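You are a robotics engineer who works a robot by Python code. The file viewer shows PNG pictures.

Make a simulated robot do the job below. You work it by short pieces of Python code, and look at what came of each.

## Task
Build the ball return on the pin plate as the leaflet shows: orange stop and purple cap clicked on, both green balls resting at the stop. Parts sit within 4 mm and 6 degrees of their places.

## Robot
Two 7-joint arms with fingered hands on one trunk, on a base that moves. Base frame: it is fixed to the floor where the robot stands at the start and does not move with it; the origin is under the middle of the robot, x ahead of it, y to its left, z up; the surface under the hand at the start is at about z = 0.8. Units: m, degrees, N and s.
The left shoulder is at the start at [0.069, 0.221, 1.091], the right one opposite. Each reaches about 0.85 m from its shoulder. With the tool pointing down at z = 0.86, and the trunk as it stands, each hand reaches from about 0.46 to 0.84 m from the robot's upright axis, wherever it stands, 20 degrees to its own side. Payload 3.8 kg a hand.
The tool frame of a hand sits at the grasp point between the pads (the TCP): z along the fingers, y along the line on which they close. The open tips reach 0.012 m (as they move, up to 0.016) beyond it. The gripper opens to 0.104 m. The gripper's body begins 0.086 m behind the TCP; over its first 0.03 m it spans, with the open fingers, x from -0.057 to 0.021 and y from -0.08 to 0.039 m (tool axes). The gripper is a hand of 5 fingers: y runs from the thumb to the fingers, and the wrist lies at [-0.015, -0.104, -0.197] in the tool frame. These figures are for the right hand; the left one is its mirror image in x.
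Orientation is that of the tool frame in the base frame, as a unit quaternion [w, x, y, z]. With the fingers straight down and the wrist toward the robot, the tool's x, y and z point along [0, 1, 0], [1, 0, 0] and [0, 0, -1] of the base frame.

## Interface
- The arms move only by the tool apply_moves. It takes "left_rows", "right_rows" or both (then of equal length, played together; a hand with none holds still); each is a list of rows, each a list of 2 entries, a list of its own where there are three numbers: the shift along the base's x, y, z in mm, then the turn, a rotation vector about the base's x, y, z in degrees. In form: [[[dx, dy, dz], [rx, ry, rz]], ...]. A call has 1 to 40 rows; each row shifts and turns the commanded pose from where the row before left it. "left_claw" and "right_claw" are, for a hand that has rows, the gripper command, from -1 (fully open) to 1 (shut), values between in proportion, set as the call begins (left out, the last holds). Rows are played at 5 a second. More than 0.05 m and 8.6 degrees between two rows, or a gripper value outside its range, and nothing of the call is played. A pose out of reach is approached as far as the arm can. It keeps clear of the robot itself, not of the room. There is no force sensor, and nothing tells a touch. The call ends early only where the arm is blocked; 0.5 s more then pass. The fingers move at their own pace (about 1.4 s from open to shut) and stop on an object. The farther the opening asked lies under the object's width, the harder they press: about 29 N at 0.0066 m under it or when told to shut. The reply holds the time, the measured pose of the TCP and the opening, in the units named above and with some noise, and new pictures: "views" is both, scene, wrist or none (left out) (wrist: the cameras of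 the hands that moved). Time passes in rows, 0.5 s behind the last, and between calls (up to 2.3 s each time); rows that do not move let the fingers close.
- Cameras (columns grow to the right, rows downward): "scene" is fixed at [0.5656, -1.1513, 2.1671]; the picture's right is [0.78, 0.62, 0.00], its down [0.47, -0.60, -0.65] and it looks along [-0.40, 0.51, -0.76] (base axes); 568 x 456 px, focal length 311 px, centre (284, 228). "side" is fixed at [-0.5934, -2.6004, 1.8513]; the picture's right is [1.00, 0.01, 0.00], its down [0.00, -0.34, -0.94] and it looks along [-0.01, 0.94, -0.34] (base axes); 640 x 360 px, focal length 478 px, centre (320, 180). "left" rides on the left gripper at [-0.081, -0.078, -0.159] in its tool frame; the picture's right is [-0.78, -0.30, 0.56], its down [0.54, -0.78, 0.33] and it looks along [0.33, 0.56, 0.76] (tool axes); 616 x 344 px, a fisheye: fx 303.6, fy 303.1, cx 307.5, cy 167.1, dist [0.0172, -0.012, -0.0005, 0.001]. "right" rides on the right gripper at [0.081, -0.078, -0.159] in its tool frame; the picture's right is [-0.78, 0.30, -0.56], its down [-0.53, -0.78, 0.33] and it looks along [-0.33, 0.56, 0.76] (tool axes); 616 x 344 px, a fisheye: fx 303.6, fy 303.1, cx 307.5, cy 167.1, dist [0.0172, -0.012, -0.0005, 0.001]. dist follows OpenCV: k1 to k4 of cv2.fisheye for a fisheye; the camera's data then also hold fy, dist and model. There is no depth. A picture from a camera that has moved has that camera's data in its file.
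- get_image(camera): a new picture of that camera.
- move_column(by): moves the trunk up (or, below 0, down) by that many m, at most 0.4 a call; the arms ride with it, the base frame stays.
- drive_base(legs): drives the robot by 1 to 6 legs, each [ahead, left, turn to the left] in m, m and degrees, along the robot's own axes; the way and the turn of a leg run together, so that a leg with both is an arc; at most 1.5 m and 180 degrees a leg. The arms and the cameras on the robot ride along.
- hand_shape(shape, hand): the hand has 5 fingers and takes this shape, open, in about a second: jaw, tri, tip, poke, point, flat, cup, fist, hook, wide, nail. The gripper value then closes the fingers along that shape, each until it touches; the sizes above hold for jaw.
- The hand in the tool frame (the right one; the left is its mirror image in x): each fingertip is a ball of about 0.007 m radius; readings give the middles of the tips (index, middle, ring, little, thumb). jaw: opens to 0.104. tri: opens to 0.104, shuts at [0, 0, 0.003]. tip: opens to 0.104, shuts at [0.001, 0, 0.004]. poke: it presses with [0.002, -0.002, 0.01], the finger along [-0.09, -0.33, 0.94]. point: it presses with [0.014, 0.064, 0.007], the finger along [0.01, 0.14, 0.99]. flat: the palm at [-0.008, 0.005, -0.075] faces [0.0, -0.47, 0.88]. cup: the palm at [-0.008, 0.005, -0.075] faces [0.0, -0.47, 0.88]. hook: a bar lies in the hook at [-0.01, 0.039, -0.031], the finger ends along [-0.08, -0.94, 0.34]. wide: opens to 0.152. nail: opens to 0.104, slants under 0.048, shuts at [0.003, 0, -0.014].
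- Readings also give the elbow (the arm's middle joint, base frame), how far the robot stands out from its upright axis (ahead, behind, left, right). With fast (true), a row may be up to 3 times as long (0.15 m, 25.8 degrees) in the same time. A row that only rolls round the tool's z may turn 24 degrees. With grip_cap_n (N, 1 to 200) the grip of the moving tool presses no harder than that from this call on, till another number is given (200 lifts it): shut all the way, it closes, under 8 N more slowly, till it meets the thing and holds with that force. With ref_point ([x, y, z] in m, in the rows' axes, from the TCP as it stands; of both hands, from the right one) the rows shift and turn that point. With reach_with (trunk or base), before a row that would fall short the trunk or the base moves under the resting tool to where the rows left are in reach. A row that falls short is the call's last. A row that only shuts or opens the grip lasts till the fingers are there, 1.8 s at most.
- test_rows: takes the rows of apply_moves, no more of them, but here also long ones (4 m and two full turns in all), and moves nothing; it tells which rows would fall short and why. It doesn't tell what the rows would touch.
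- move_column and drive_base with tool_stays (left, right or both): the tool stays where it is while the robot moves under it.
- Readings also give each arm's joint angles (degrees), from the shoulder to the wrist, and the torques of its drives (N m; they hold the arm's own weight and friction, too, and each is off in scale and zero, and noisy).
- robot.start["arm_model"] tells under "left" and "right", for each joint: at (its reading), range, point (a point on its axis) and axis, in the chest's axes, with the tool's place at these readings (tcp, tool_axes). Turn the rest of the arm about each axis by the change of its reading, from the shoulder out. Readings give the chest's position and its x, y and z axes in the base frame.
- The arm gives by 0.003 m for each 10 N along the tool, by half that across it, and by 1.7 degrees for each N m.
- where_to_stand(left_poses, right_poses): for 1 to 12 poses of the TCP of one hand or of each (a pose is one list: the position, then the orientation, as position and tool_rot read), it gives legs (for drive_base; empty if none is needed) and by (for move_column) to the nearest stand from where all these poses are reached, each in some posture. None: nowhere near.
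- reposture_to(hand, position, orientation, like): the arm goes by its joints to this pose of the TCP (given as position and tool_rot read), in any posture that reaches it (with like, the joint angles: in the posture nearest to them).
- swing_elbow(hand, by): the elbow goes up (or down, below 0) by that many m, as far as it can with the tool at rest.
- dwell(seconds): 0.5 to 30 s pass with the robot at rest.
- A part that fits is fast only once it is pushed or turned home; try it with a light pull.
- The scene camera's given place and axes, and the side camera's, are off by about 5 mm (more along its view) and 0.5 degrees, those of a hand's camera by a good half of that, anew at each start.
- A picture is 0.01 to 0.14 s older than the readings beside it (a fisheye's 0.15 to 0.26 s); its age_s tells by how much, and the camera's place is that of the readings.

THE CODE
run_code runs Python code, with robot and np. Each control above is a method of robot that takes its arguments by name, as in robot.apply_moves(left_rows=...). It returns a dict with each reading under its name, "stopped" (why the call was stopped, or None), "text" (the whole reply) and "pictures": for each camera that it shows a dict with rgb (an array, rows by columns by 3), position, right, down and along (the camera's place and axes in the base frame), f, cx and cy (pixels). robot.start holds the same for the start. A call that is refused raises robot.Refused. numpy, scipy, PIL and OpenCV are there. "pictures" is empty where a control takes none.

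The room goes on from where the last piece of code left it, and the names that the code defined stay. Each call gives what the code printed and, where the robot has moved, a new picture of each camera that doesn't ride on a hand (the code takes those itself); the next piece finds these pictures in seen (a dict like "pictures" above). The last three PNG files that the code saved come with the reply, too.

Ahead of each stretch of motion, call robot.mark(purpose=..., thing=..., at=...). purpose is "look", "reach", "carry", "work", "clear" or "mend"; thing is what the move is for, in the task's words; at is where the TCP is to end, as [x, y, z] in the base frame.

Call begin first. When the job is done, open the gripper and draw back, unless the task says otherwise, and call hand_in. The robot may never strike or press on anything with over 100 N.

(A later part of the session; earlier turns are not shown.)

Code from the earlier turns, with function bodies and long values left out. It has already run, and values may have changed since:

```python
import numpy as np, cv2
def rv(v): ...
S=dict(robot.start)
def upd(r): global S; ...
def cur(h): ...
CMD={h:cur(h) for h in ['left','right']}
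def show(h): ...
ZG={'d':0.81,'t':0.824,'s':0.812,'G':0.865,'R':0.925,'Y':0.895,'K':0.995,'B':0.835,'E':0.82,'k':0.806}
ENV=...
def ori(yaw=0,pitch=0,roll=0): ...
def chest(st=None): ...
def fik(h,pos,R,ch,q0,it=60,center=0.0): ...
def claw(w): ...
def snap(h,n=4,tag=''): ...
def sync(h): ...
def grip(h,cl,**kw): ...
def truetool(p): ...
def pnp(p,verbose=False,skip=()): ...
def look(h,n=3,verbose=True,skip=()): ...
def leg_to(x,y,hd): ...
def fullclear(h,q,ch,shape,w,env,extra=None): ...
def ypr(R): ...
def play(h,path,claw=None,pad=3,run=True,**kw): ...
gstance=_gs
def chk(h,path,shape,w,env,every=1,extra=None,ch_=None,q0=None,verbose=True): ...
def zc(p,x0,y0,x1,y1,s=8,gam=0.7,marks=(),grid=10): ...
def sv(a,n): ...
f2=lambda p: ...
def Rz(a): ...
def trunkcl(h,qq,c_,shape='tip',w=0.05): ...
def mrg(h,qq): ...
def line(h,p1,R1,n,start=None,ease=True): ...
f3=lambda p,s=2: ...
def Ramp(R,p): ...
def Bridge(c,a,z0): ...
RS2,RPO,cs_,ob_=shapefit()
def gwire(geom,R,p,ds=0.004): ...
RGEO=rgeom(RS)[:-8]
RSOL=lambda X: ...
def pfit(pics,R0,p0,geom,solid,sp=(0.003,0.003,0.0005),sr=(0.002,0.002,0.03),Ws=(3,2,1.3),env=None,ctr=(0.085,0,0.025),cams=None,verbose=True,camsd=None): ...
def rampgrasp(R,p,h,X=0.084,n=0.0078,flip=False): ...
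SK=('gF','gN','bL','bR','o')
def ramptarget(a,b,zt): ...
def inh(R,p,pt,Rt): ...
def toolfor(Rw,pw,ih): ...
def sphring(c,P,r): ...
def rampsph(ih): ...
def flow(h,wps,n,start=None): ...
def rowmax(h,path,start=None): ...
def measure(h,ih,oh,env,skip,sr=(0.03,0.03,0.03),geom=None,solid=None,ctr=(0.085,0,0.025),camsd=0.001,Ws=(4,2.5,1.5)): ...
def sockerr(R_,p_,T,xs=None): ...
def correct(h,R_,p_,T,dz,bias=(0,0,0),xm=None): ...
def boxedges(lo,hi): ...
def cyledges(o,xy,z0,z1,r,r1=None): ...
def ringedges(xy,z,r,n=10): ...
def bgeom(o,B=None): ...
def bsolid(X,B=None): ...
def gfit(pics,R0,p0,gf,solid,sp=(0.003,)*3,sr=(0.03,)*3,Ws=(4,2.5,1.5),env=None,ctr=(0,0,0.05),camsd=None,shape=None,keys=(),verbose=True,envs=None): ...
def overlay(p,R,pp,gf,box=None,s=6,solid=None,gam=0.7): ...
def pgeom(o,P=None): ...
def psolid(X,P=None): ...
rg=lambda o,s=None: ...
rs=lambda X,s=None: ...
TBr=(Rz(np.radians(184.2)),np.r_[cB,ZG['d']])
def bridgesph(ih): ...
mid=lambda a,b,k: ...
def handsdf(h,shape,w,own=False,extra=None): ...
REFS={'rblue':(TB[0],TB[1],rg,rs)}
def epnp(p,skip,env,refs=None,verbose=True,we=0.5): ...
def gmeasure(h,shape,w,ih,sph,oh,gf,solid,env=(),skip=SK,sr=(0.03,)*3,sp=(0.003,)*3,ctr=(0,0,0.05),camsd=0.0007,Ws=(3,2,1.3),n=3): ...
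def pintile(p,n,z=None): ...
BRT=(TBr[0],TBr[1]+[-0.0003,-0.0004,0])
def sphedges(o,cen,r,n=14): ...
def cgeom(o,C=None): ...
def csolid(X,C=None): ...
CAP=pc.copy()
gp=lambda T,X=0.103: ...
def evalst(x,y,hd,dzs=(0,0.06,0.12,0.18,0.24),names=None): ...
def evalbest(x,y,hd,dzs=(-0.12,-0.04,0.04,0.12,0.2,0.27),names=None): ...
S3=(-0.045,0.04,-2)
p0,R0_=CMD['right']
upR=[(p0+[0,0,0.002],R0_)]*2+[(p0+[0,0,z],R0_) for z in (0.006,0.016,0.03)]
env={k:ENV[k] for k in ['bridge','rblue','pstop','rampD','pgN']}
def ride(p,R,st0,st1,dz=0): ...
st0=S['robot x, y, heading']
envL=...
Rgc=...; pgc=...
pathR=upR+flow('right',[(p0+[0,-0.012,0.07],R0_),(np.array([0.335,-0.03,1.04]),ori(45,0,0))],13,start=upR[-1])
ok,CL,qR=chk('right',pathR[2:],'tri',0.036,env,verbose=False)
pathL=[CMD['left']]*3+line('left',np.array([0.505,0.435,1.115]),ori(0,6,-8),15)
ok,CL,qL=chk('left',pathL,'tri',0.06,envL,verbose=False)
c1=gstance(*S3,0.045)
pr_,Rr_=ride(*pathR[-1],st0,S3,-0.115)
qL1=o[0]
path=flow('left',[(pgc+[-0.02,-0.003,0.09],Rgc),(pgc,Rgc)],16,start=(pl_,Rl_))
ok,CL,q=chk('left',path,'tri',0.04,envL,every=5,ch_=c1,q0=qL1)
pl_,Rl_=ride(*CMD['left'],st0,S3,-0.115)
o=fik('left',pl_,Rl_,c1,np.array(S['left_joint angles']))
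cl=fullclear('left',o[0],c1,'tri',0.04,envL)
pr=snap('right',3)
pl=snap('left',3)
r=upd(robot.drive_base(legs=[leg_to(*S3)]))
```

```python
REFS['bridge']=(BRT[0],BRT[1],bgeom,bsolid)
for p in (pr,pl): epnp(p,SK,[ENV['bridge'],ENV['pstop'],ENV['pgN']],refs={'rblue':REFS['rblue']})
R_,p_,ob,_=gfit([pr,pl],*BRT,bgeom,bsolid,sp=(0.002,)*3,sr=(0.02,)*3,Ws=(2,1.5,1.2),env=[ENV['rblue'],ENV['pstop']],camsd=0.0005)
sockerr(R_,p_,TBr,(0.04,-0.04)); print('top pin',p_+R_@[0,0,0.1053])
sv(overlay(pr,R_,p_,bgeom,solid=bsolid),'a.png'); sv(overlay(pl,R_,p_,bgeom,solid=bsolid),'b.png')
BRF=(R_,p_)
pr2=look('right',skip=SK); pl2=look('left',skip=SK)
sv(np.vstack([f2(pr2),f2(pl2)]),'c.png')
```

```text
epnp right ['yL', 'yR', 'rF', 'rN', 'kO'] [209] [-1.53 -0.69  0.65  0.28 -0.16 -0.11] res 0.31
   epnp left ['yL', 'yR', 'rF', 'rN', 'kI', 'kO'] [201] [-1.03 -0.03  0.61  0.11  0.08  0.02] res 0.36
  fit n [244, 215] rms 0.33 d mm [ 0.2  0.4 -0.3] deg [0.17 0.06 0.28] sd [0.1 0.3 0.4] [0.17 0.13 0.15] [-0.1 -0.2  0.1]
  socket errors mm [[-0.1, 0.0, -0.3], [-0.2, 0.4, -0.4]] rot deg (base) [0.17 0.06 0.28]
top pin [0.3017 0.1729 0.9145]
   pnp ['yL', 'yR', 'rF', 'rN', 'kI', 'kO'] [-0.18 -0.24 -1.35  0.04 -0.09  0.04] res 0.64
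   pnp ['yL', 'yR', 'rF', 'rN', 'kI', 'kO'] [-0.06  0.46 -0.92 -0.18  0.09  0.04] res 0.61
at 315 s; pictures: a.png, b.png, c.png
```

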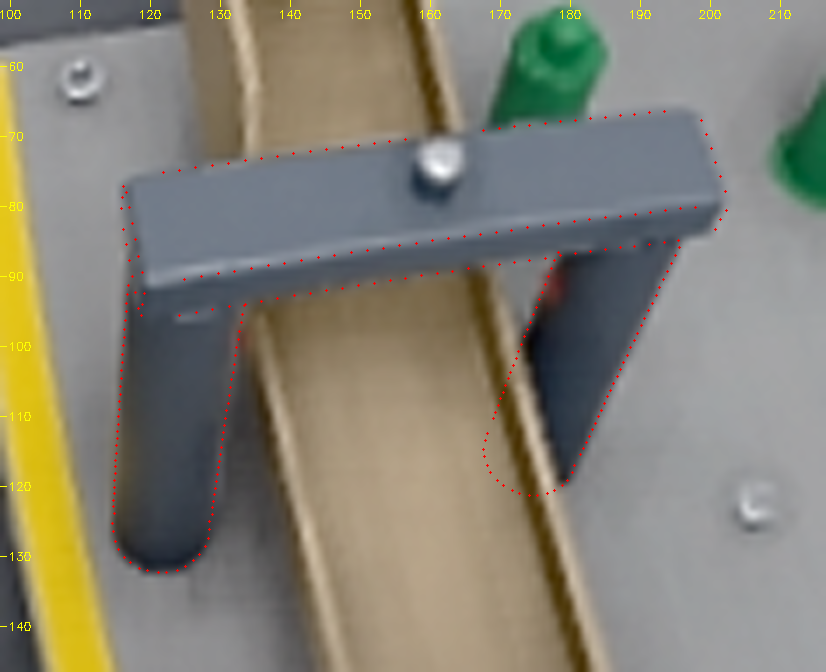

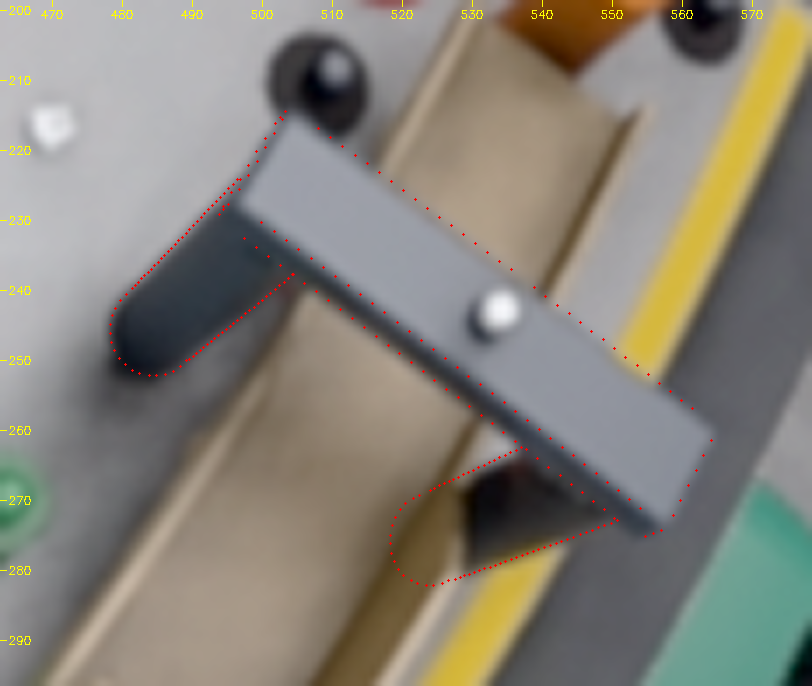

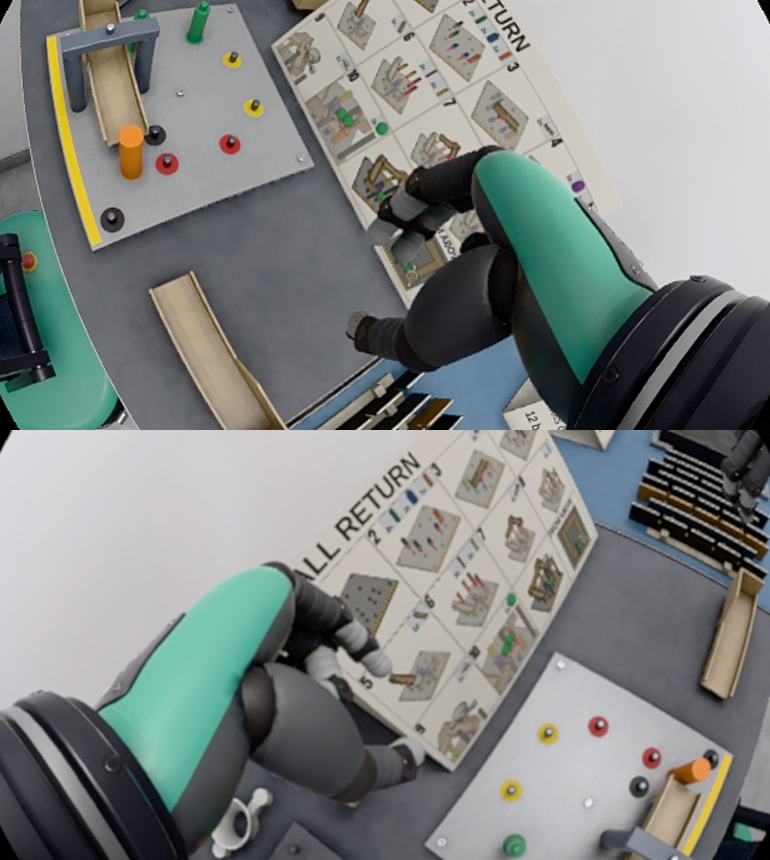

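```python
BRT=(Rz(np.radians(184.4)),np.array([0.3016,0.1731,ZG['d']])); REFS['bridge']=(BRT[0],BRT[1],bgeom,bsolid); ENV['bridge']=Bridge(BRT[1][:2],np.radians(4.4),ZG['d'])
envL={k:ENV[k] for k in envL}
path=line('left',np.array([0.60,0.335,1.085]),ori(-6,5,-6),9)
ok,CL,qL=chk('left',path,'tri',0.1,envL,verbose=False); print(ok,dict(zip(envL,(CL.min(0)*1000).round())),qL.round())
if ok and CL.min()>0.03:
    upd(robot.hand_shape(shape='tri',hand='left'))
    play('left',path,claw=claw(0.042),pad=0,grip_cap_n=11)
    r=upd(robot.move_column(by=-0.115)); print(r['stopped'],S['chest position'],S['chest axes'])
    for h in('left','right'): sync(h); show(h)
    pl=snap('left',3); sv(f3(pl,2),'a.png')
```

```text
True {'wallL': np.float64(75.0), 'wallB': np.float64(167.0), 'leaflet': np.float64(62.0), 'k1': np.float64(189.0), 'k2': np.float64(183.0), 'r1': np.float64(189.0), 'r2': np.float64(202.0), 'y1': np.float64(213.0), 'y2': np.float64(206.0), 'funnel': np.float64(251.0), 'funarm': np.float64(259.0), 'rampA': np.float64(209.0), 'cap': np.float64(257.0), 'bench': np.float64(269.0), 'bridge': np.float64(227.0), 'pgF': np.float64(215.0), 'pgN': np.float64(249.0), 'rblue': np.float64(218.0)} [ 54.  42. -27.  79.  52. -72.  10.]
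left t 318.5 pos [0.5981 0.3361 1.0882] err mm [-1.9  1.1  3.2] rot err [0.1 0.1 0. ] w 0.041 q [54.0, 41.4, -26.6, 79.2, 51.2, -72.9, 10.4] elbow [0.1804, 0.4388, 1.1477] tq [16.27, 3.23, 6.98, 4.97, -0.03, 0.91, 0.1] stopped None
None [-0.0353, 0.0401, 1.153] [[0.9899, -0.0277, -0.1394], [0.0279, 0.9996, 0.0], [0.1393, -0.0039, 0.9902]]
left t 320.6 pos [0.5982 0.335  0.9729] err mm [ 0.  -0.1  0.1] rot err [-0.1  0.2  0.1] w 0.041 q [52.3, 40.1, -16.5, 88.2, 47.2, -79.1, 10.4] elbow [0.1958, 0.4379, 1.0038] tq [14.85, 3.77, 6.56, 5.14, -0.03, 1.05, 0.07] stopped None
right t 320.6 pos [ 0.3848 -0.1213  0.9283] err mm [-0.7  1.1  0.7] rot err [ 0.1 -0.1  0.1] w 0.0348 q [46.1, 62.3, -38.0, 129.8, 66.1, -70.4, 15.1] elbow [0.105, -0.4374, 1.0429] tq [11.9, 2.5, 5.96, 1.76, -0.21, 1.04, -0.35] stopped None
at 321 s; pictures: scene, side, a.png
```

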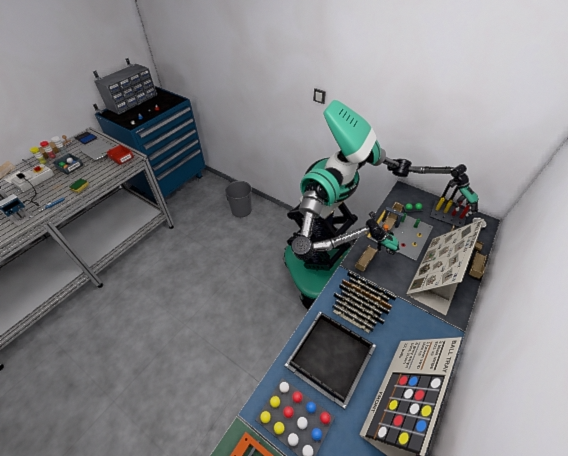

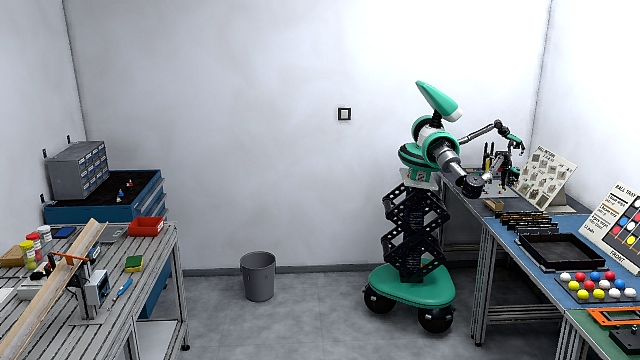

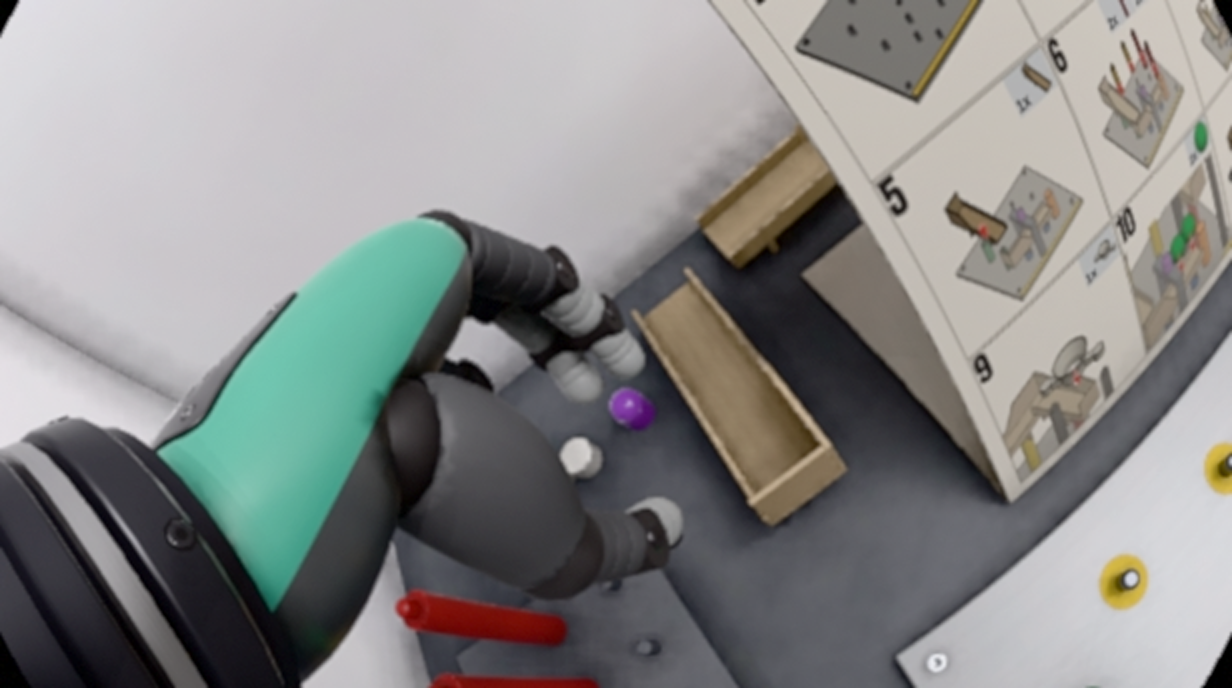

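```python
pnp(pl,True,SK)
Rc,pc,ob,_=gfit([pl],np.eye(3),CAP,cgeom,csolid,sp=(0.003,0.003,0.0003),sr=(0.001,)*3,ctr=(0,0,0.012),Ws=(2.5,2,1.3)); print(pc)
for k in 'AB':
    R_,p_,ob=pfit([pl],*RPO[k],RGEO,RSOL,env=[ENV['leaflet'],ENV['support'],handsdf('left','tri',0.042,True)]); print(k,p_,np.degrees(np.arctan2(R_[1,0],R_[0,0]))); globals()['fit'+k]=(R_,p_)
pgc=np.r_[pc[:2],0.815]; Rgc=ori(0,2,0)
path=flow('left',[(pgc+[-0.025,-0.006,0.095],Rgc),(pgc+[0,0,0.035],Rgc)],13)
ok,CL,q=chk('left',path+[(pgc,Rgc)],'tri',0.042,envL,every=4); print(ok,dict(zip(envL,(CL.min(0)*1000).round())),rowmax('left',path))
print(play('left',path+[(pgc,Rgc)],run=False,pad=0)['text'])
```

```text
pnp ['yL', 'yR'] [-0.37 -0.29  0.81  0.07 -0.15 -0.01] res 0.62
  fit n [69] rms 0.31 d mm [1.5 2.  0.1] deg [ 0. -0. -0.] sd [0.4 0.2 0.3] [0.06 0.06 0.06] []
[0.7181 0.378  0.8002]
  fit n [247] rms 0.39 d mm [-0.2  1.2  1.8] deg [-0.08 -0.04  0.11] sd [0.3 0.1 0.6] [0.14 0.1  0.07] []
A [0.5985 0.3082 0.8017] 3.9214308290507507
  fit n [139] rms 0.71 d mm [ 1.4 -2.  -0.3] deg [-0.03  0.02 -0.48] sd [0.7 0.2 0.6] [0.12 0.12 0.4 ] []
B [0.7953 0.0972 0.7997] 93.35891567994717
0 True [ 53.  39. -17.  86.  47. -79.  10.] [0.6043 0.3377 0.9719] {}
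4 True [ 62.  34. -22.  69.  42. -74.   5.] [0.6529 0.358  0.9503] {}
8 True [ 70.  27. -26.  46.  36. -63.   0.] [0.699  0.3736 0.9008] {}
12 True [ 77.  20. -27.  22.  38. -50.  -9.] [0.7181 0.378  0.85  ] {'funarm': 25, 'rampA': 29, 'cap': 17}
13 False [ 81.  15. -29.   7.  42. -42. -16.] [0.7181 0.378  0.815 ] {'funnel': 20, 'funarm': 17, 'rampA': 19, 'cap': 8, 'bench': 4}
False {'wallL': np.float64(79.0), 'wallB': np.float64(61.0), 'leaflet': np.float64(39.0), 'k1': np.float64(104.0), 'k2': np.float64(105.0), 'r1': np.float64(71.0), 'r2': np.float64(58.0), 'y1': np.float64(128.0), 'y2': np.float64(107.0), 'funnel': np.float64(20.0), 'funarm': np.float64(17.0), 'rampA': np.float64(19.0), 'cap': np.float64(8.0), 'bench': np.float64(4.0), 'bridge': np.float64(137.0), 'pgF': np.float64(168.0), 'pgN': np.float64(148.0), 'rblue': np.float64(105.0)} (np.float64(0.018), np.float64(1.4))
left hand would fall short: row 14 (row 14: the arm is stretched; short by 0.02 m and 0.0 degrees; the last pose is in reach with the trunk moved by -0.1 m; with reach_with the robot looks for a place from which the rows are in reach)
left fingertips at the last pose, as now bent (base frame): [[0.746, 0.37, 0.811], [0.746, 0.388, 0.811], [0.709, 0.404, 0.868], [0.708, 0.416, 0.874], [0.689, 0.379, 0.81]]
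at 321 s; pictures: scene, side
```

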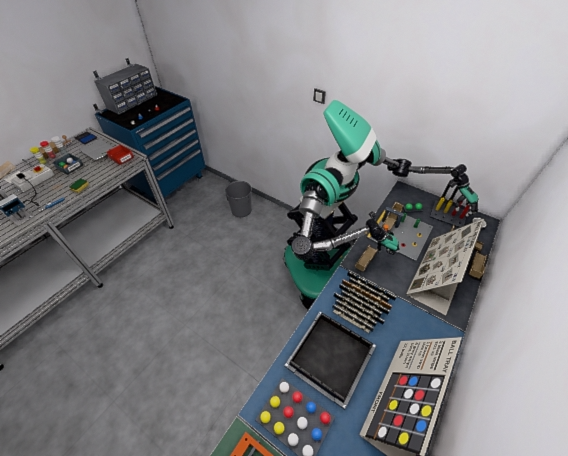

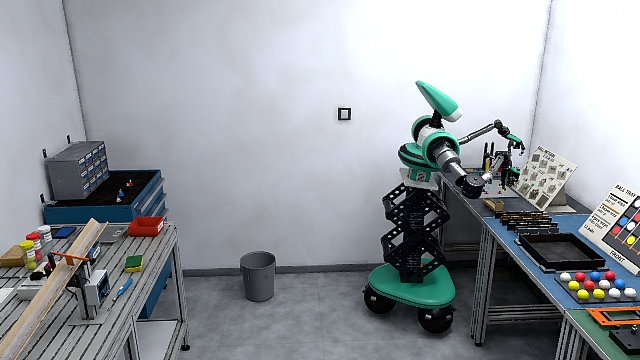

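```python
def chestat(dzrel):
    c0=chest(); x,y,hd=S['robot x, y, heading']; z=c0[0][2]+dzrel
    zz=[0.919,1.099,1.153,1.233,1.2708,1.315,1.357]; pp_=[21,11.9,8.0,3.5,2.3,0.87,0.2]; pit=np.interp(z,zz,pp_); p0_=np.interp(c0[0][2],zz,pp_); Q=rv([0,0,hd])
    return c0[0]+Q@[0.283*(np.sin(np.radians(pit))-np.sin(np.radians(p0_))),0,dzrel],Q@rv([0,pit,0])
Rgc=ori(0,3,0)
hov=pgc+[-0.004,0,0.105]
path=flow('left',[(hov+[-0.04,-0.012,0.035],Rgc),(hov,Rgc)],10)
ok,CL,q=chk('left',path,'tri',0.042,envL,every=9); print(ok,dict(zip(envL,(CL.min(0)*1000).round())),rowmax('left',path))
print(play('left',path,run=False,pad=0)['text'][:200])
for d in (-0.05,-0.065):
    c1=chestat(d); o=fik('left',hov+[0,0,d],Rgc,c1,q); o2=fik('left',pgc,Rgc,c1,o[0]); print(d,o[1],o[0].round(),o2[1],o2[0].round(),dict(zip(envL,(fullclear('left',o2[0],c1,'tri',0.042,envL)*1000).round())))
    for dd in (0,d):
        o=fik('right',CMD['right'][0]+[0,0,dd],CMD['right'][1],c1,np.array(S['right_joint angles'])); print('  R',o[1],o[0].round(),(fullclear('right',o[0],c1,'tri',0.036,{k:ENV[k] for k in ['rampD','bench','strips','pstop']})*1000).round())
```

```text
0 True [ 53.  40. -17.  87.  46. -79.  10.] [0.6037 0.3377 0.9727] {}
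9 True [ 76.  25. -27.  38.  36. -62.  -3.] [0.7141 0.378  0.92  ] {}
True {'wallL': np.float64(79.0), 'wallB': np.float64(65.0), 'leaflet': np.float64(65.0), 'k1': np.float64(113.0), 'k2': np.float64(128.0), 'r1': np.float64(119.0), 'r2': np.float64(107.0), 'y1': np.float64(159.0), 'y2': np.float64(143.0), 'funnel': np.float64(82.0), 'funarm': np.float64(83.0), 'rampA': np.float64(85.0), 'cap': np.float64(83.0), 'bench': np.float64(108.0), 'bridge': np.float64(155.0), 'pgF': np.float64(188.0), 'pgN': np.float64(160.0), 'rblue': np.float64(116.0)} (np.float64(0.0177), np.float64(1.8))
every row is in reach
left fingertips at the last pose, as now bent (base frame): [[0.742, 0.37, 0.916], [0.742, 0.388, 0.916], [0.704, 0.404, 0.973], [0.703, 0.416, 0.979], [0.685, 0.379, 0.914]]
-0.05 True [ 74.  28. -26.  49.  37. -65.   1.] True [ 72.  26. -26.  43.  36. -58.  -1.] {'wallL': np.float64(148.0), 'wallB': np.float64(61.0), 'leaflet': np.float64(40.0), 'k1': np.float64(86.0), 'k2': np.float64(95.0), 'r1': np.float64(69.0), 'r2': np.float64(56.0), 'y1': np.float64(81.0), 'y2': np.float64(92.0), 'funnel': np.float64(20.0), 'funarm': np.float64(17.0), 'rampA': np.float64(20.0), 'cap': np.float64(8.0), 'bench': np.float64(3.0), 'bridge': np.float64(120.0), 'pgF': np.float64(144.0), 'pgN': np.float64(102.0), 'rblue': np.float64(59.0)}
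  R True [ 53.  64. -32. 134.  73. -77.  18.] [ 65. 117. 132. 184.]
  R True [ 46.  65. -35. 134.  66. -70.  17.] [ 31.  66. 106. 175.]
-0.065 True [ 74.  28. -25.  51.  37. -66.   1.] True [ 72.  27. -26.  47.  36. -61.  -0.] {'wallL': np.float64(143.0), 'wallB': np.float64(61.0), 'leaflet': np.float64(40.0), 'k1': np.float64(83.0), 'k2': np.float64(93.0), 'r1': np.float64(69.0), 'r2': np.float64(56.0), 'y1': np.float64(73.0), 'y2': np.float64(87.0), 'funnel': np.float64(20.0), 'funarm': np.float64(17.0), 'rampA': np.float64(20.0), 'cap': np.float64(8.0), 'bench': np.float64(3.0), 'bridge': np.float64(121.0), 'pgF': np.float64(140.0), 'pgN': np.float64(96.0), 'rblue': np.float64(55.0)}
  R True [ 56.  63. -31. 134.  75. -79.  18.] [ 65. 116. 132. 184.]
  R True [ 46.  66. -35. 135.  67. -70.  17.] [ 25.  51. 101. 173.]
at 321 s; pictures: scene, side
```

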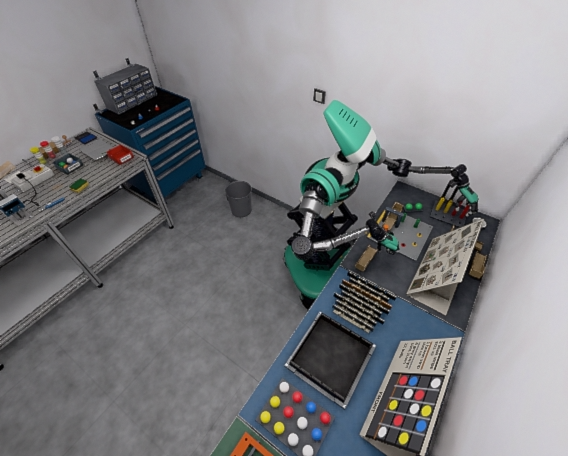

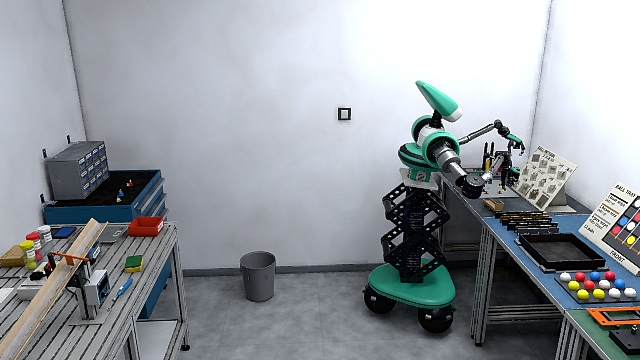

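```python
play('left',path,pad=0)
r=upd(robot.move_column(by=-0.055,tool_stays='right')); print(r['stopped'],S['chest position'],S['chest axes'])
for h in('left','right'): sync(h); show(h)
pl=snap('left',4)
Rc,pc,ob,_=gfit([pl],np.eye(3),pc,cgeom,csolid,sp=(0.003,0.003,0.0005),sr=(0.001,)*3,ctr=(0,0,0.012),Ws=(4,2.5,1.5),env=[handsdf('left','tri',0.042,True)]); print(pc)
pT,RT=truetool(pl)[:2]; print('cap - tcp',((pc-pT)*1000).round(1),S['left_fingertips'])
sv(f3(pl,2),'a.png'); sv(overlay(pl,Rc,pc,cgeom,solid=csolid),'b.png')
for k in 'AB':
    R_,p_,ob=pfit([pl],*globals()['fit'+k],RGEO,RSOL,sp=(0.003,0.003,0.002),env=[ENV['leaflet'],ENV['support'],handsdf('left','tri',0.042,True)]); print(k,p_,np.degrees(np.arctan2(R_[1,0],R_[0,0])))
```

```text
left t 323.1 pos [0.7126 0.3787 0.9171] err mm [-1.5  0.7 -2.9] rot err [ 0.  -0.1  0. ] w 0.041 q [74.8, 24.8, -26.1, 39.6, 36.2, -61.8, -2.7] elbow [0.2731, 0.3671, 1.0651] tq [18.9, 1.78, 3.95, 7.25, 0.09, 0.95, 0.14] stopped None
None [-0.0147, 0.0386, 1.0941] [[0.9768, -0.0273, -0.2122], [0.0279, 0.9996, 0.0001], [0.2121, -0.006, 0.9772]]
left t 324.7 pos [0.7145 0.3781 0.8645] err mm [0.9 0.3 0.1] rot err [-0.1 -0.   0.1] w 0.041 q [72.0, 23.3, -12.8, 50.8, 27.1, -69.3, -3.8] elbow [0.281, 0.3618, 0.975] tq [18.84, 2.79, 3.22, 7.25, 0.2, 1.01, 0.13] stopped None
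right t 324.7 pos [ 0.3865 -0.1208  0.9282] err mm [1.  1.8 0.8] rot err [ 0.  -0.   0.1] w 0.0348 q [55.2, 62.4, -31.6, 133.8, 73.6, -79.2, 18.2] elbow [0.1302, -0.4363, 0.9929] tq [12.91, 2.59, 5.74, 0.71, -0.21, 0.91, -0.29] stopped None
  fit n [71] rms 0.44 d mm [-2.8 -1.9 -0.8] deg [ 0. -0.  0.] sd [0.4 0.4 0.9] [0.06 0.06 0.06] []
[0.7152 0.3761 0.7994]
cap - tcp [  1.6  -1.7 -65. ] [[-0.0086, 0.0279, 0.004], [0.0088, 0.0283, 0.0039], [0.0252, -0.0071, -0.0548], [0.0369, -0.008, -0.0619], [0.0001, -0.0285, 0.003]]
  fit n [181] rms 0.29 d mm [-1.2 -1.6 -1.4] deg [ 0.02  0.02 -0.1 ] sd [0.5 0.1 0.3] [0.11 0.11 0.05] []
A [0.5973 0.3067 0.8004] 3.8222583894240385
  fit n [185] rms 0.22 d mm [-2.5 -2.2  0.4] deg [-0.01 -0.    0.56] sd [0.4 0.2 0.6] [0.11 0.11 0.12] []
B [0.7936 0.0951 0.8001] 93.91675869625963
at 325 s; pictures: scene, side, a.png, b.png
```

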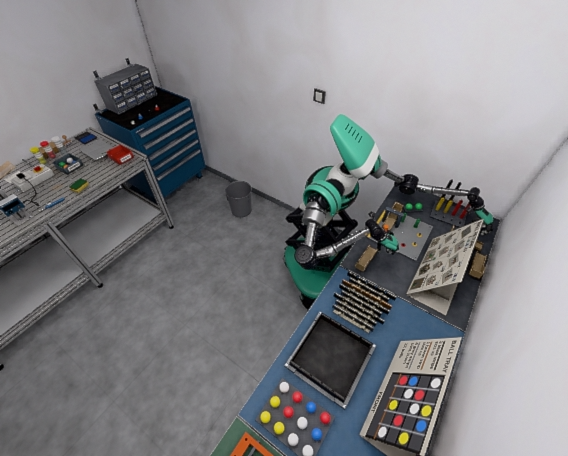

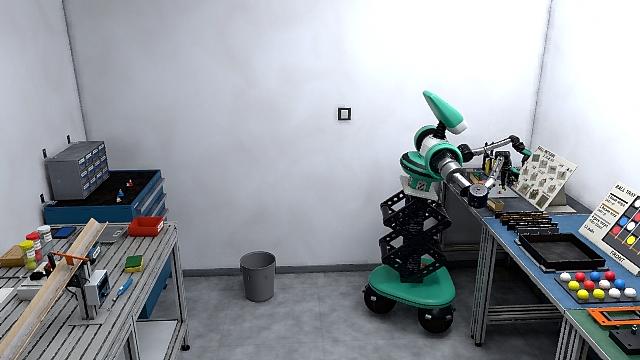

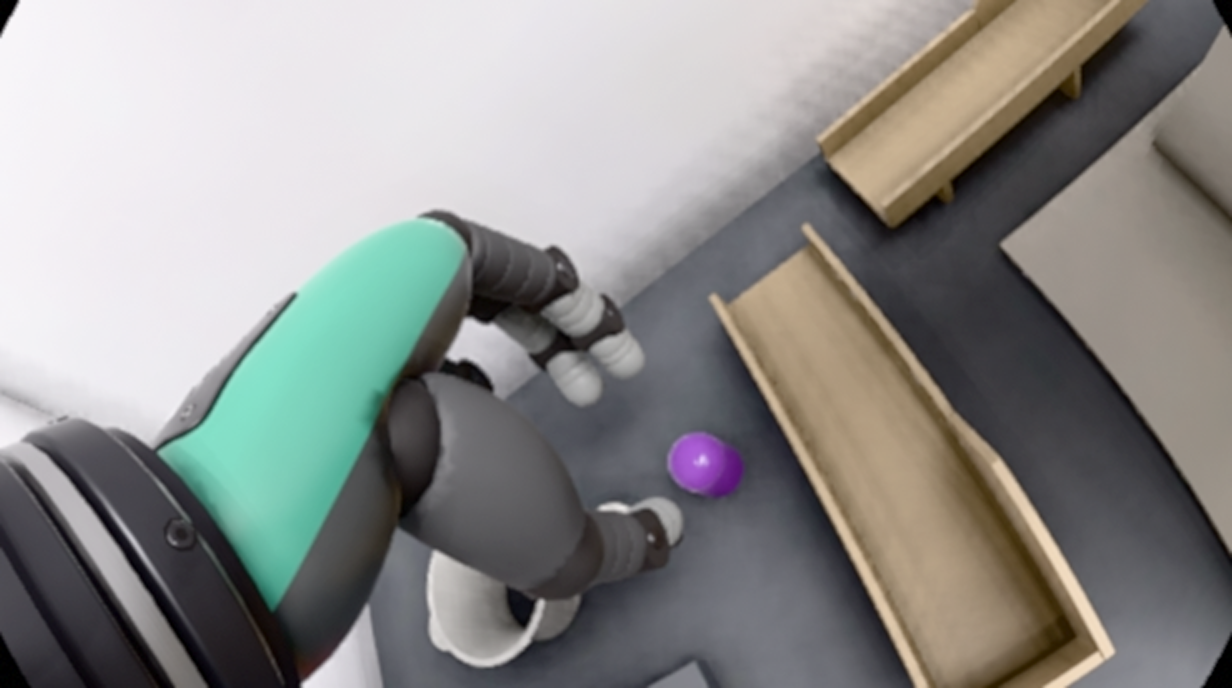

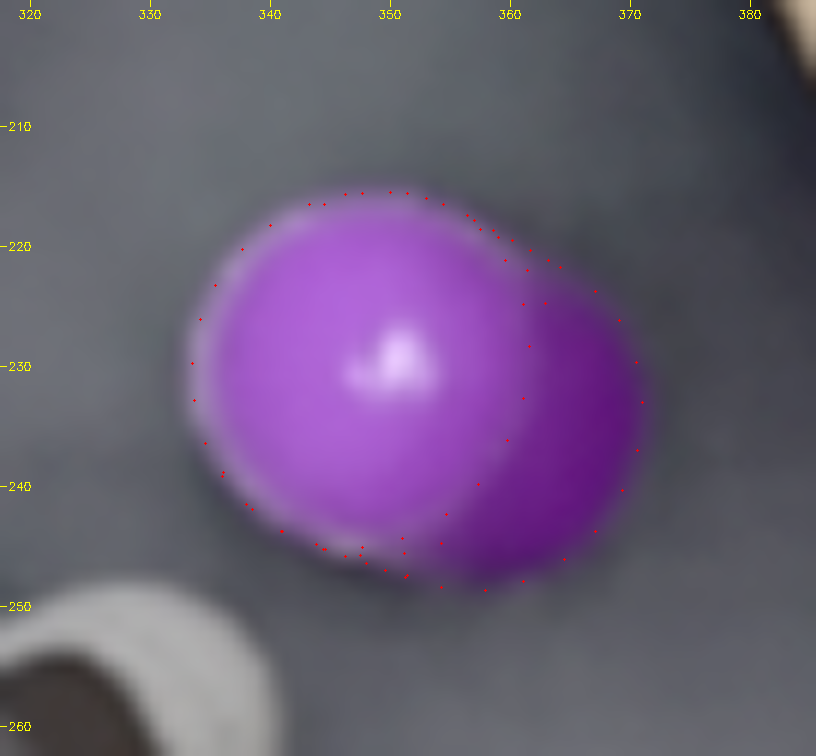

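```python
fitB=(Rz(np.radians(93.9)),np.array([0.7940,0.0953,0.8])); fitA=(Rz(np.radians(3.85)),np.array([0.5978,0.307,0.8])); RPO['A']=fitA; RPO['B']=fitB; ENV['rampA']=Ramp(*fitA); ENV['rampB']=Ramp(*fitB)
PB_pic=pl
tgt=np.r_[pc[:2]+[-0.0006,0.0002],pc[2]+0.0158]; p0,R0_=CMD['left']; d=tgt-pT
path=flow('left',[(p0+[d[0],d[1],d[2]*0.5],R0_),(p0+d,R0_)],8)
play('left',path,pad=3)
pl=snap('left',4)
Rc,pc2,ob,_=gfit([pl],np.eye(3),pc,cgeom,csolid,sp=(0.002,0.002,0.0005),sr=(0.001,)*3,ctr=(0,0,0.012),Ws=(3,2,1.5),env=[handsdf('left','tri',0.042,True)]); print(pc2)
pT,RT=truetool(pl)[:2]; print('cap - tcp',((pc2-pT)*1000).round(1),'tool',(RT.T@(pc2+[0,0,0.012]-pT)*1000).round(1),S['left_fingertips'])
sv(overlay(pl,Rc,pc2,cgeom,(260,150,380,290),6,csolid),'b.png')
```

```text
left t 327.0 pos [0.7152 0.3768 0.8148] err mm [ 0.6  0.5 -0.4] rot err [ 0.4 -0.4  0.1] w 0.041 q [68.2, 22.3, -12.9, 48.8, 26.7, -63.2, -4.3] elbow [0.2779, 0.3561, 0.9583] tq [18.92, 2.19, 3.64, 7.89, 0.13, 0.91, 0.09] stopped None
  fit n [60] rms 0.50 d mm [ 0.3  1.7 -0.4] deg [ 0. -0.  0.] sd [0.3 0.3 0.6] [0.06 0.06 0.06] []
[0.7156 0.3778 0.799 ]
cap - tcp [  1.    1.3 -14.9] tool [1.3 0.9 3. ] [[-0.0086, 0.0279, 0.004], [0.0088, 0.0283, 0.0039], [0.0252, -0.0071, -0.0548], [0.0369, -0.008, -0.0619], [0.0001, -0.0285, 0.003]]
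at 327 s; pictures: scene, side, b.png
```

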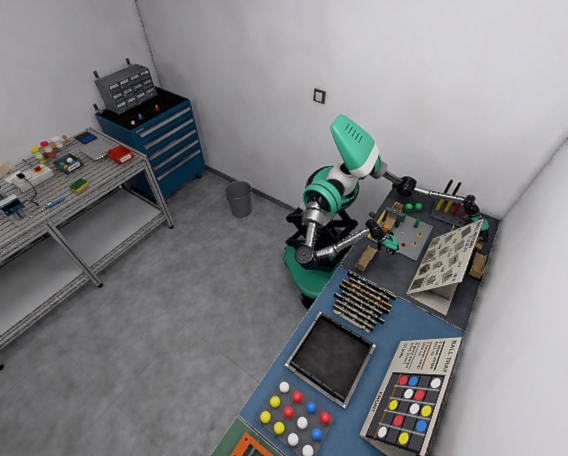

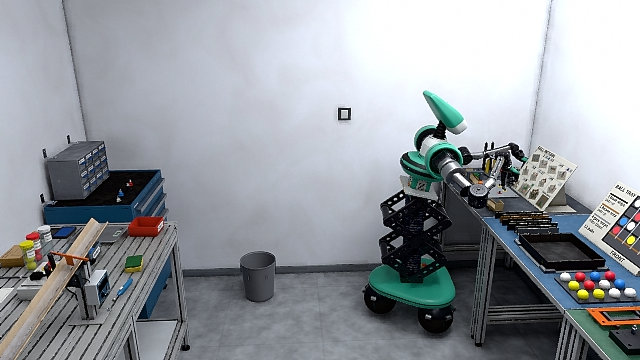

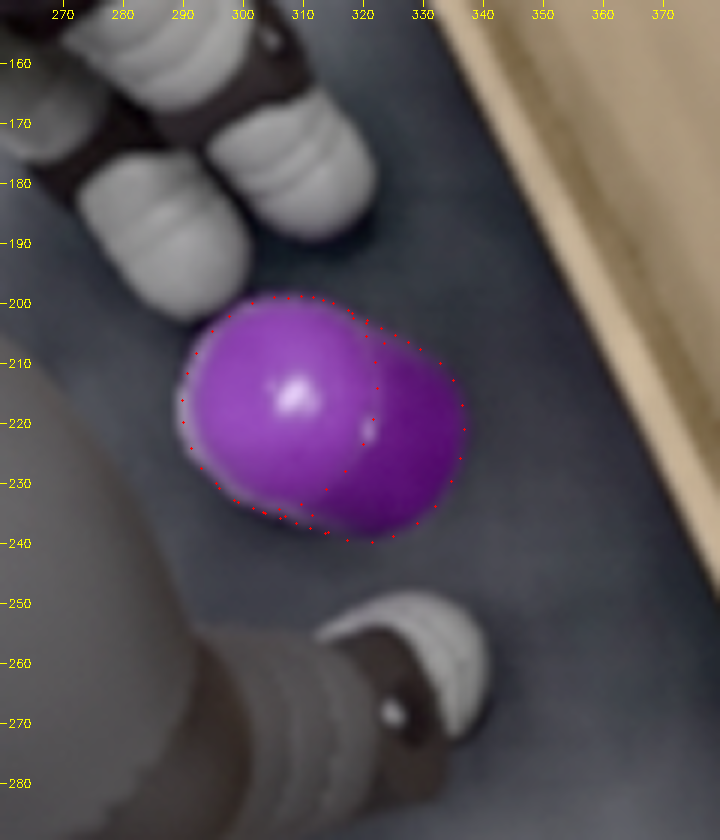

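```python
grip('left',claw(0.004),grip_cap_n=11)
pl=snap('left',4)
Rc,pc3,ob,_=gfit([pl],np.eye(3),pc2,cgeom,csolid,sp=(0.002,0.002,0.0005),sr=(0.03,0.03,0.001),ctr=(0,0,0.012),Ws=(3,2,1.5),env=[handsdf('left','tri',0.02,True)]); print(pc3)
pT,RT=truetool(pl)[:2]; print('tool',(RT.T@(pc3+[0,0,0.012]-pT)*1000).round(1))
sv(overlay(pl,Rc,pc3,cgeom,(260,150,380,290),6,csolid),'b.png')
```

```text
grip 0.0154 [[-0.0092, 0.0105, 0.004], [0.0093, 0.0125, 0.0042], [0.025, -0.0069, -0.0568], [0.0362, -0.0085, -0.0639], [-0.0004, -0.0165, 0.002]] None
  fit n [29] rms 0.56 d mm [-1.2  0.7  0. ] deg [-0.56 -1.02 -0.  ] sd [0.4 0.3 0.5] [1.28 1.71 0.06] []
[0.7146 0.3784 0.799 ]
tool [ 2.1 -0.1  2.8]
at 329 s; pictures: scene, side, b.png
```

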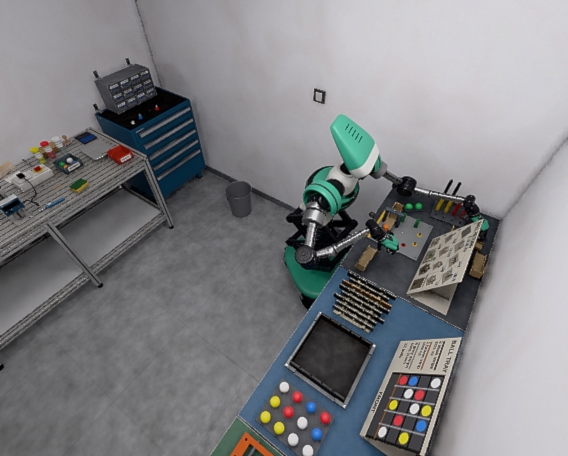

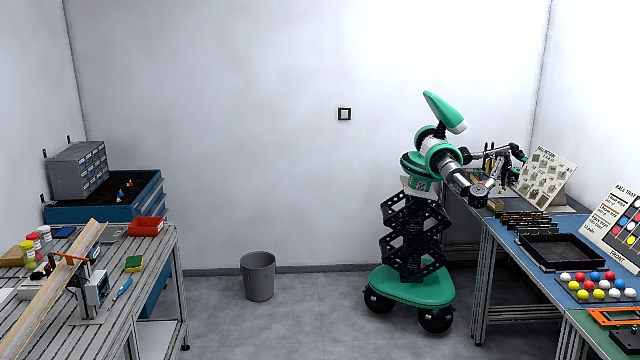

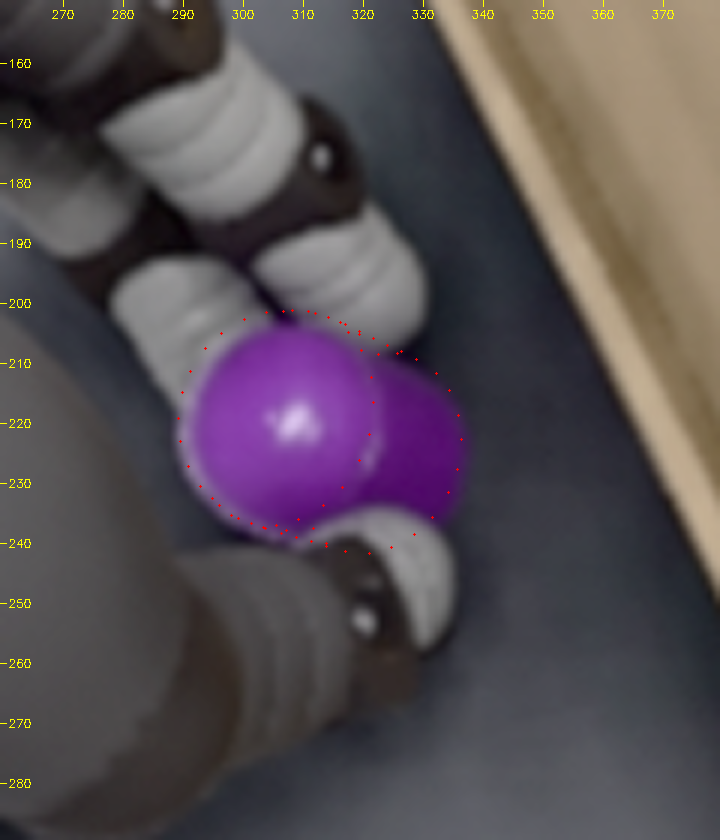

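```python
IHc=inh(np.eye(3),pc3,pT,RT); print(IHc[1]*1000,ypr(RT))
PIN=np.array([0.3016,0.1731,0.9146])
def capsph(ih): 
    o=np.array([[0,0,0.011,0.0115],[0,0,0.016,0.0115]]); return np.c_[o[:,:3]@ih[0].T+ih[1],o[:,3]]
envL={k:ENV[k] for k in ['wallL','wallB','leaflet','k1','k2','r1','r2','y1','y2','funnel','rampA','bench','bridge','pgF','pgN','rblue','pstop']}
p0,R0_=CMD['left']; Rm=ori(0,3,0)
pathU=flow('left',[(p0+[-0.002,0,0.03],R0_),(p0+[-0.03,-0.003,0.095],R0_),(np.array([0.56,0.335,0.975]),Rm)],16)
ok,CL,q1=chk('left',pathU,'tri',0.02,envL,verbose=False,extra=capsph(IHc)); print(ok,dict(zip(envL,(CL.min(0)*1000).round())),q1.round(),rowmax('left',pathU))
for d in (0.22,0.25,0.28):
    q=q1
    for k in np.linspace(0,1,8)[1:]: q=fik('left',*pathU[-1],chestat(d*k),q)[0]
    c1=chestat(d); print('d',d,q.round())
    for yw in (-45,-20,0,20,40):
        pp,Rp=toolfor(Rz(np.radians(yw)),PIN,IHc)
        path=flow('left',[(pp+[0.03,0.02,0.06],Rp),(pp,Rp)],14,start=pathU[-1])
        ok,CL,qq=chk('left',path,'tri',0.02,envL,verbose=False,ch_=c1,q0=q); print('  ',yw,ok,qq.round(),'m',round(mrg('left',qq)),'tr',round(trunkcl('left',qq,c1)*1000),'wall',round(CL[:,0].min()*1000))
```

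```text
[ 2.1036 -0.77   14.7376] [ 0.0934  3.0215 -0.1838]
True {'wallL': np.float64(108.0), 'wallB': np.float64(68.0), 'leaflet': np.float64(42.0), 'k1': np.float64(91.0), 'k2': np.float64(99.0), 'r1': np.float64(71.0), 'r2': np.float64(58.0), 'y1': np.float64(80.0), 'y2': np.float64(93.0), 'funnel': np.float64(22.0), 'rampA': np.float64(20.0), 'bench': np.float64(7.0), 'bridge': np.float64(101.0), 'pgF': np.float64(126.0), 'pgN': np.float64(79.0), 'rblue': np.float64(36.0), 'pstop': np.float64(205.0)} [  56.   32.   -5.  103.   32. -102.   12.] (np.float64(0.0202), np.float64(0.1))
d 0.22 [ 28.  26. -10.  84.  24. -68.   8.]
   -45 True [-14.  36. -12. 130.  40. -64. -13.] m 14 tr 82 wall 59
   -20 True [-17.  30. -17. 134.  12. -67.  16.] m 10 tr 79 wall 86
   0 True [-16.  26. -24. 135.  -8. -75.  37.] m 9 tr 57 wall 112
   20 True [-12.  20. -31. 132. -23. -88.  55.] m 12 tr 32 wall 120
   40 True [  -7.   13.  -35.  126.  -33. -101.   69.] m 14 tr 10 wall 123
d 0.25 [ 27.  25. -11.  80.  23. -63.   8.]
   -45 True [-14.  36. -15. 125.  39. -58. -15.] m 19 tr 83 wall 57
   -20 True [-19.  29. -18. 130.  11. -61.  15.] m 14 tr 80 wall 88
   0 True [-18.  23. -23. 130. -10. -70.  36.] m 14 tr 49 wall 116
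   20 True [-15.  17. -29. 127. -25. -81.  54.] m 17 tr 21 wall 124
   40 True [-11.  10. -32. 122. -36. -94.  69.] m 21 tr -3 wall 127
d 0.28 [ 26.  24. -11.  76.  22. -59.   7.]
   -45 True [-14.  36. -18. 120.  39. -54. -16.] m 24 tr 84 wall 56
   -20 True [-20.  28. -19. 125.   9. -56.  14.] m 19 tr 81 wall 91
   0 True [-20.  21. -23. 125. -12. -64.  35.] m 19 tr 42 wall 121
   20 True [-18.  14. -27. 122. -28. -75.  54.] m 22 tr 12 wall 129
   40 True [-14.   7. -30. 117. -38. -87.  69.] m 27 tr -16 wall 132
at 329 s; pictures: none, as the robot has not moved
```

```python
pathU=flow('left',[(p0+[-0.002,0,0.03],R0_),(p0+[-0.03,-0.003,0.09],R0_),(np.array([0.60,0.35,0.965]),ori(-5,3,0))],14)
ok,CL,q1=chk('left',pathU,'tri',0.02,envL,verbose=False,extra=capsph(IHc)); print(ok,dict(zip(envL,(CL.min(0)*1000).round())),q1.round(),rowmax('left',pathU))
q=q1
for k in np.linspace(0,1,8)[1:]: o=fik('left',*pathU[-1],chestat(0.26*k),q); q=o[0]
print(o[1],q.round())
pp,Rp=toolfor(Rz(np.radians(-35)),PIN,IHc)
if ok and o[1]:
    robot.mark(purpose='carry',thing='purple cap onto the bridge',at=pp.tolist())
    play('left',pathU,pad=1)
    pl=snap('left',2); sv(zc(pl,200,100,440,330,4),'a.png')
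    if S['left_grip_width']>0.012:
        r=upd(robot.move_column(by=0.26,tool_stays='both')); print(r['stopped'],S['chest position'],S['chest axes'])
        for h in('left','right'): sync(h); show(h)
```

```text
True {'wallL': np.float64(112.0), 'wallB': np.float64(68.0), 'leaflet': np.float64(42.0), 'k1': np.float64(91.0), 'k2': np.float64(99.0), 'r1': np.float64(71.0), 'r2': np.float64(58.0), 'y1': np.float64(80.0), 'y2': np.float64(93.0), 'funnel': np.float64(23.0), 'rampA': np.float64(20.0), 'bench': np.float64(7.0), 'bridge': np.float64(101.0), 'pgF': np.float64(126.0), 'pgN': np.float64(79.0), 'rblue': np.float64(36.0), 'pstop': np.float64(205.0)} [ 60.  31.  -6.  91.  34. -96.   4.] (np.float64(0.0203), np.float64(0.9))
True [ 36.  23. -12.  62.  29. -56.  -6.]
left t 332.0 pos [0.6011 0.3501 0.9633] err mm [ 1.1  0.1 -1.7] rot err [ 0.3 -0.4  0.1] w 0.0131 q [59.9, 31.0, -6.2, 91.4, 33.5, -95.2, 3.5] elbow [0.2417, 0.4001, 0.9397] tq [15.53, 2.69, 4.46, 5.56, -0.05, 0.98, 0.08] stopped None
None [-0.0751, 0.0407, 1.3596] [[0.9996, -0.0279, -0.0028], [0.0279, 0.9996, 0.0], [0.0028, -0.0001, 1.0]]
left t 336.4 pos [0.6021 0.3507 0.9632] err mm [0.9 0.4 1.5] rot err [-0.  -0.1  0.1] w 0.0136 q [36.4, 22.5, -11.9, 59.9, 28.8, -54.0, -6.1] elbow [0.1576, 0.361, 1.1594] tq [15.81, 4.35, 4.11, 8.34, 0.09, 0.82, 0.04] stopped None
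right t 336.4 pos [ 0.3866 -0.1204  0.9265] err mm [0.7 1.5 1.8] rot err [ 0.1  0.  -0. ] w 0.0348 q [27.0, 51.0, -53.2, 104.3, 49.3, -45.5, 4.3] elbow [0.0599, -0.3965, 1.1895] tq [13.91, 3.36, 6.05, 4.13, 0.08, 0.95, -0.3] stopped None
at 336 s; pictures: scene, side, a.png
```

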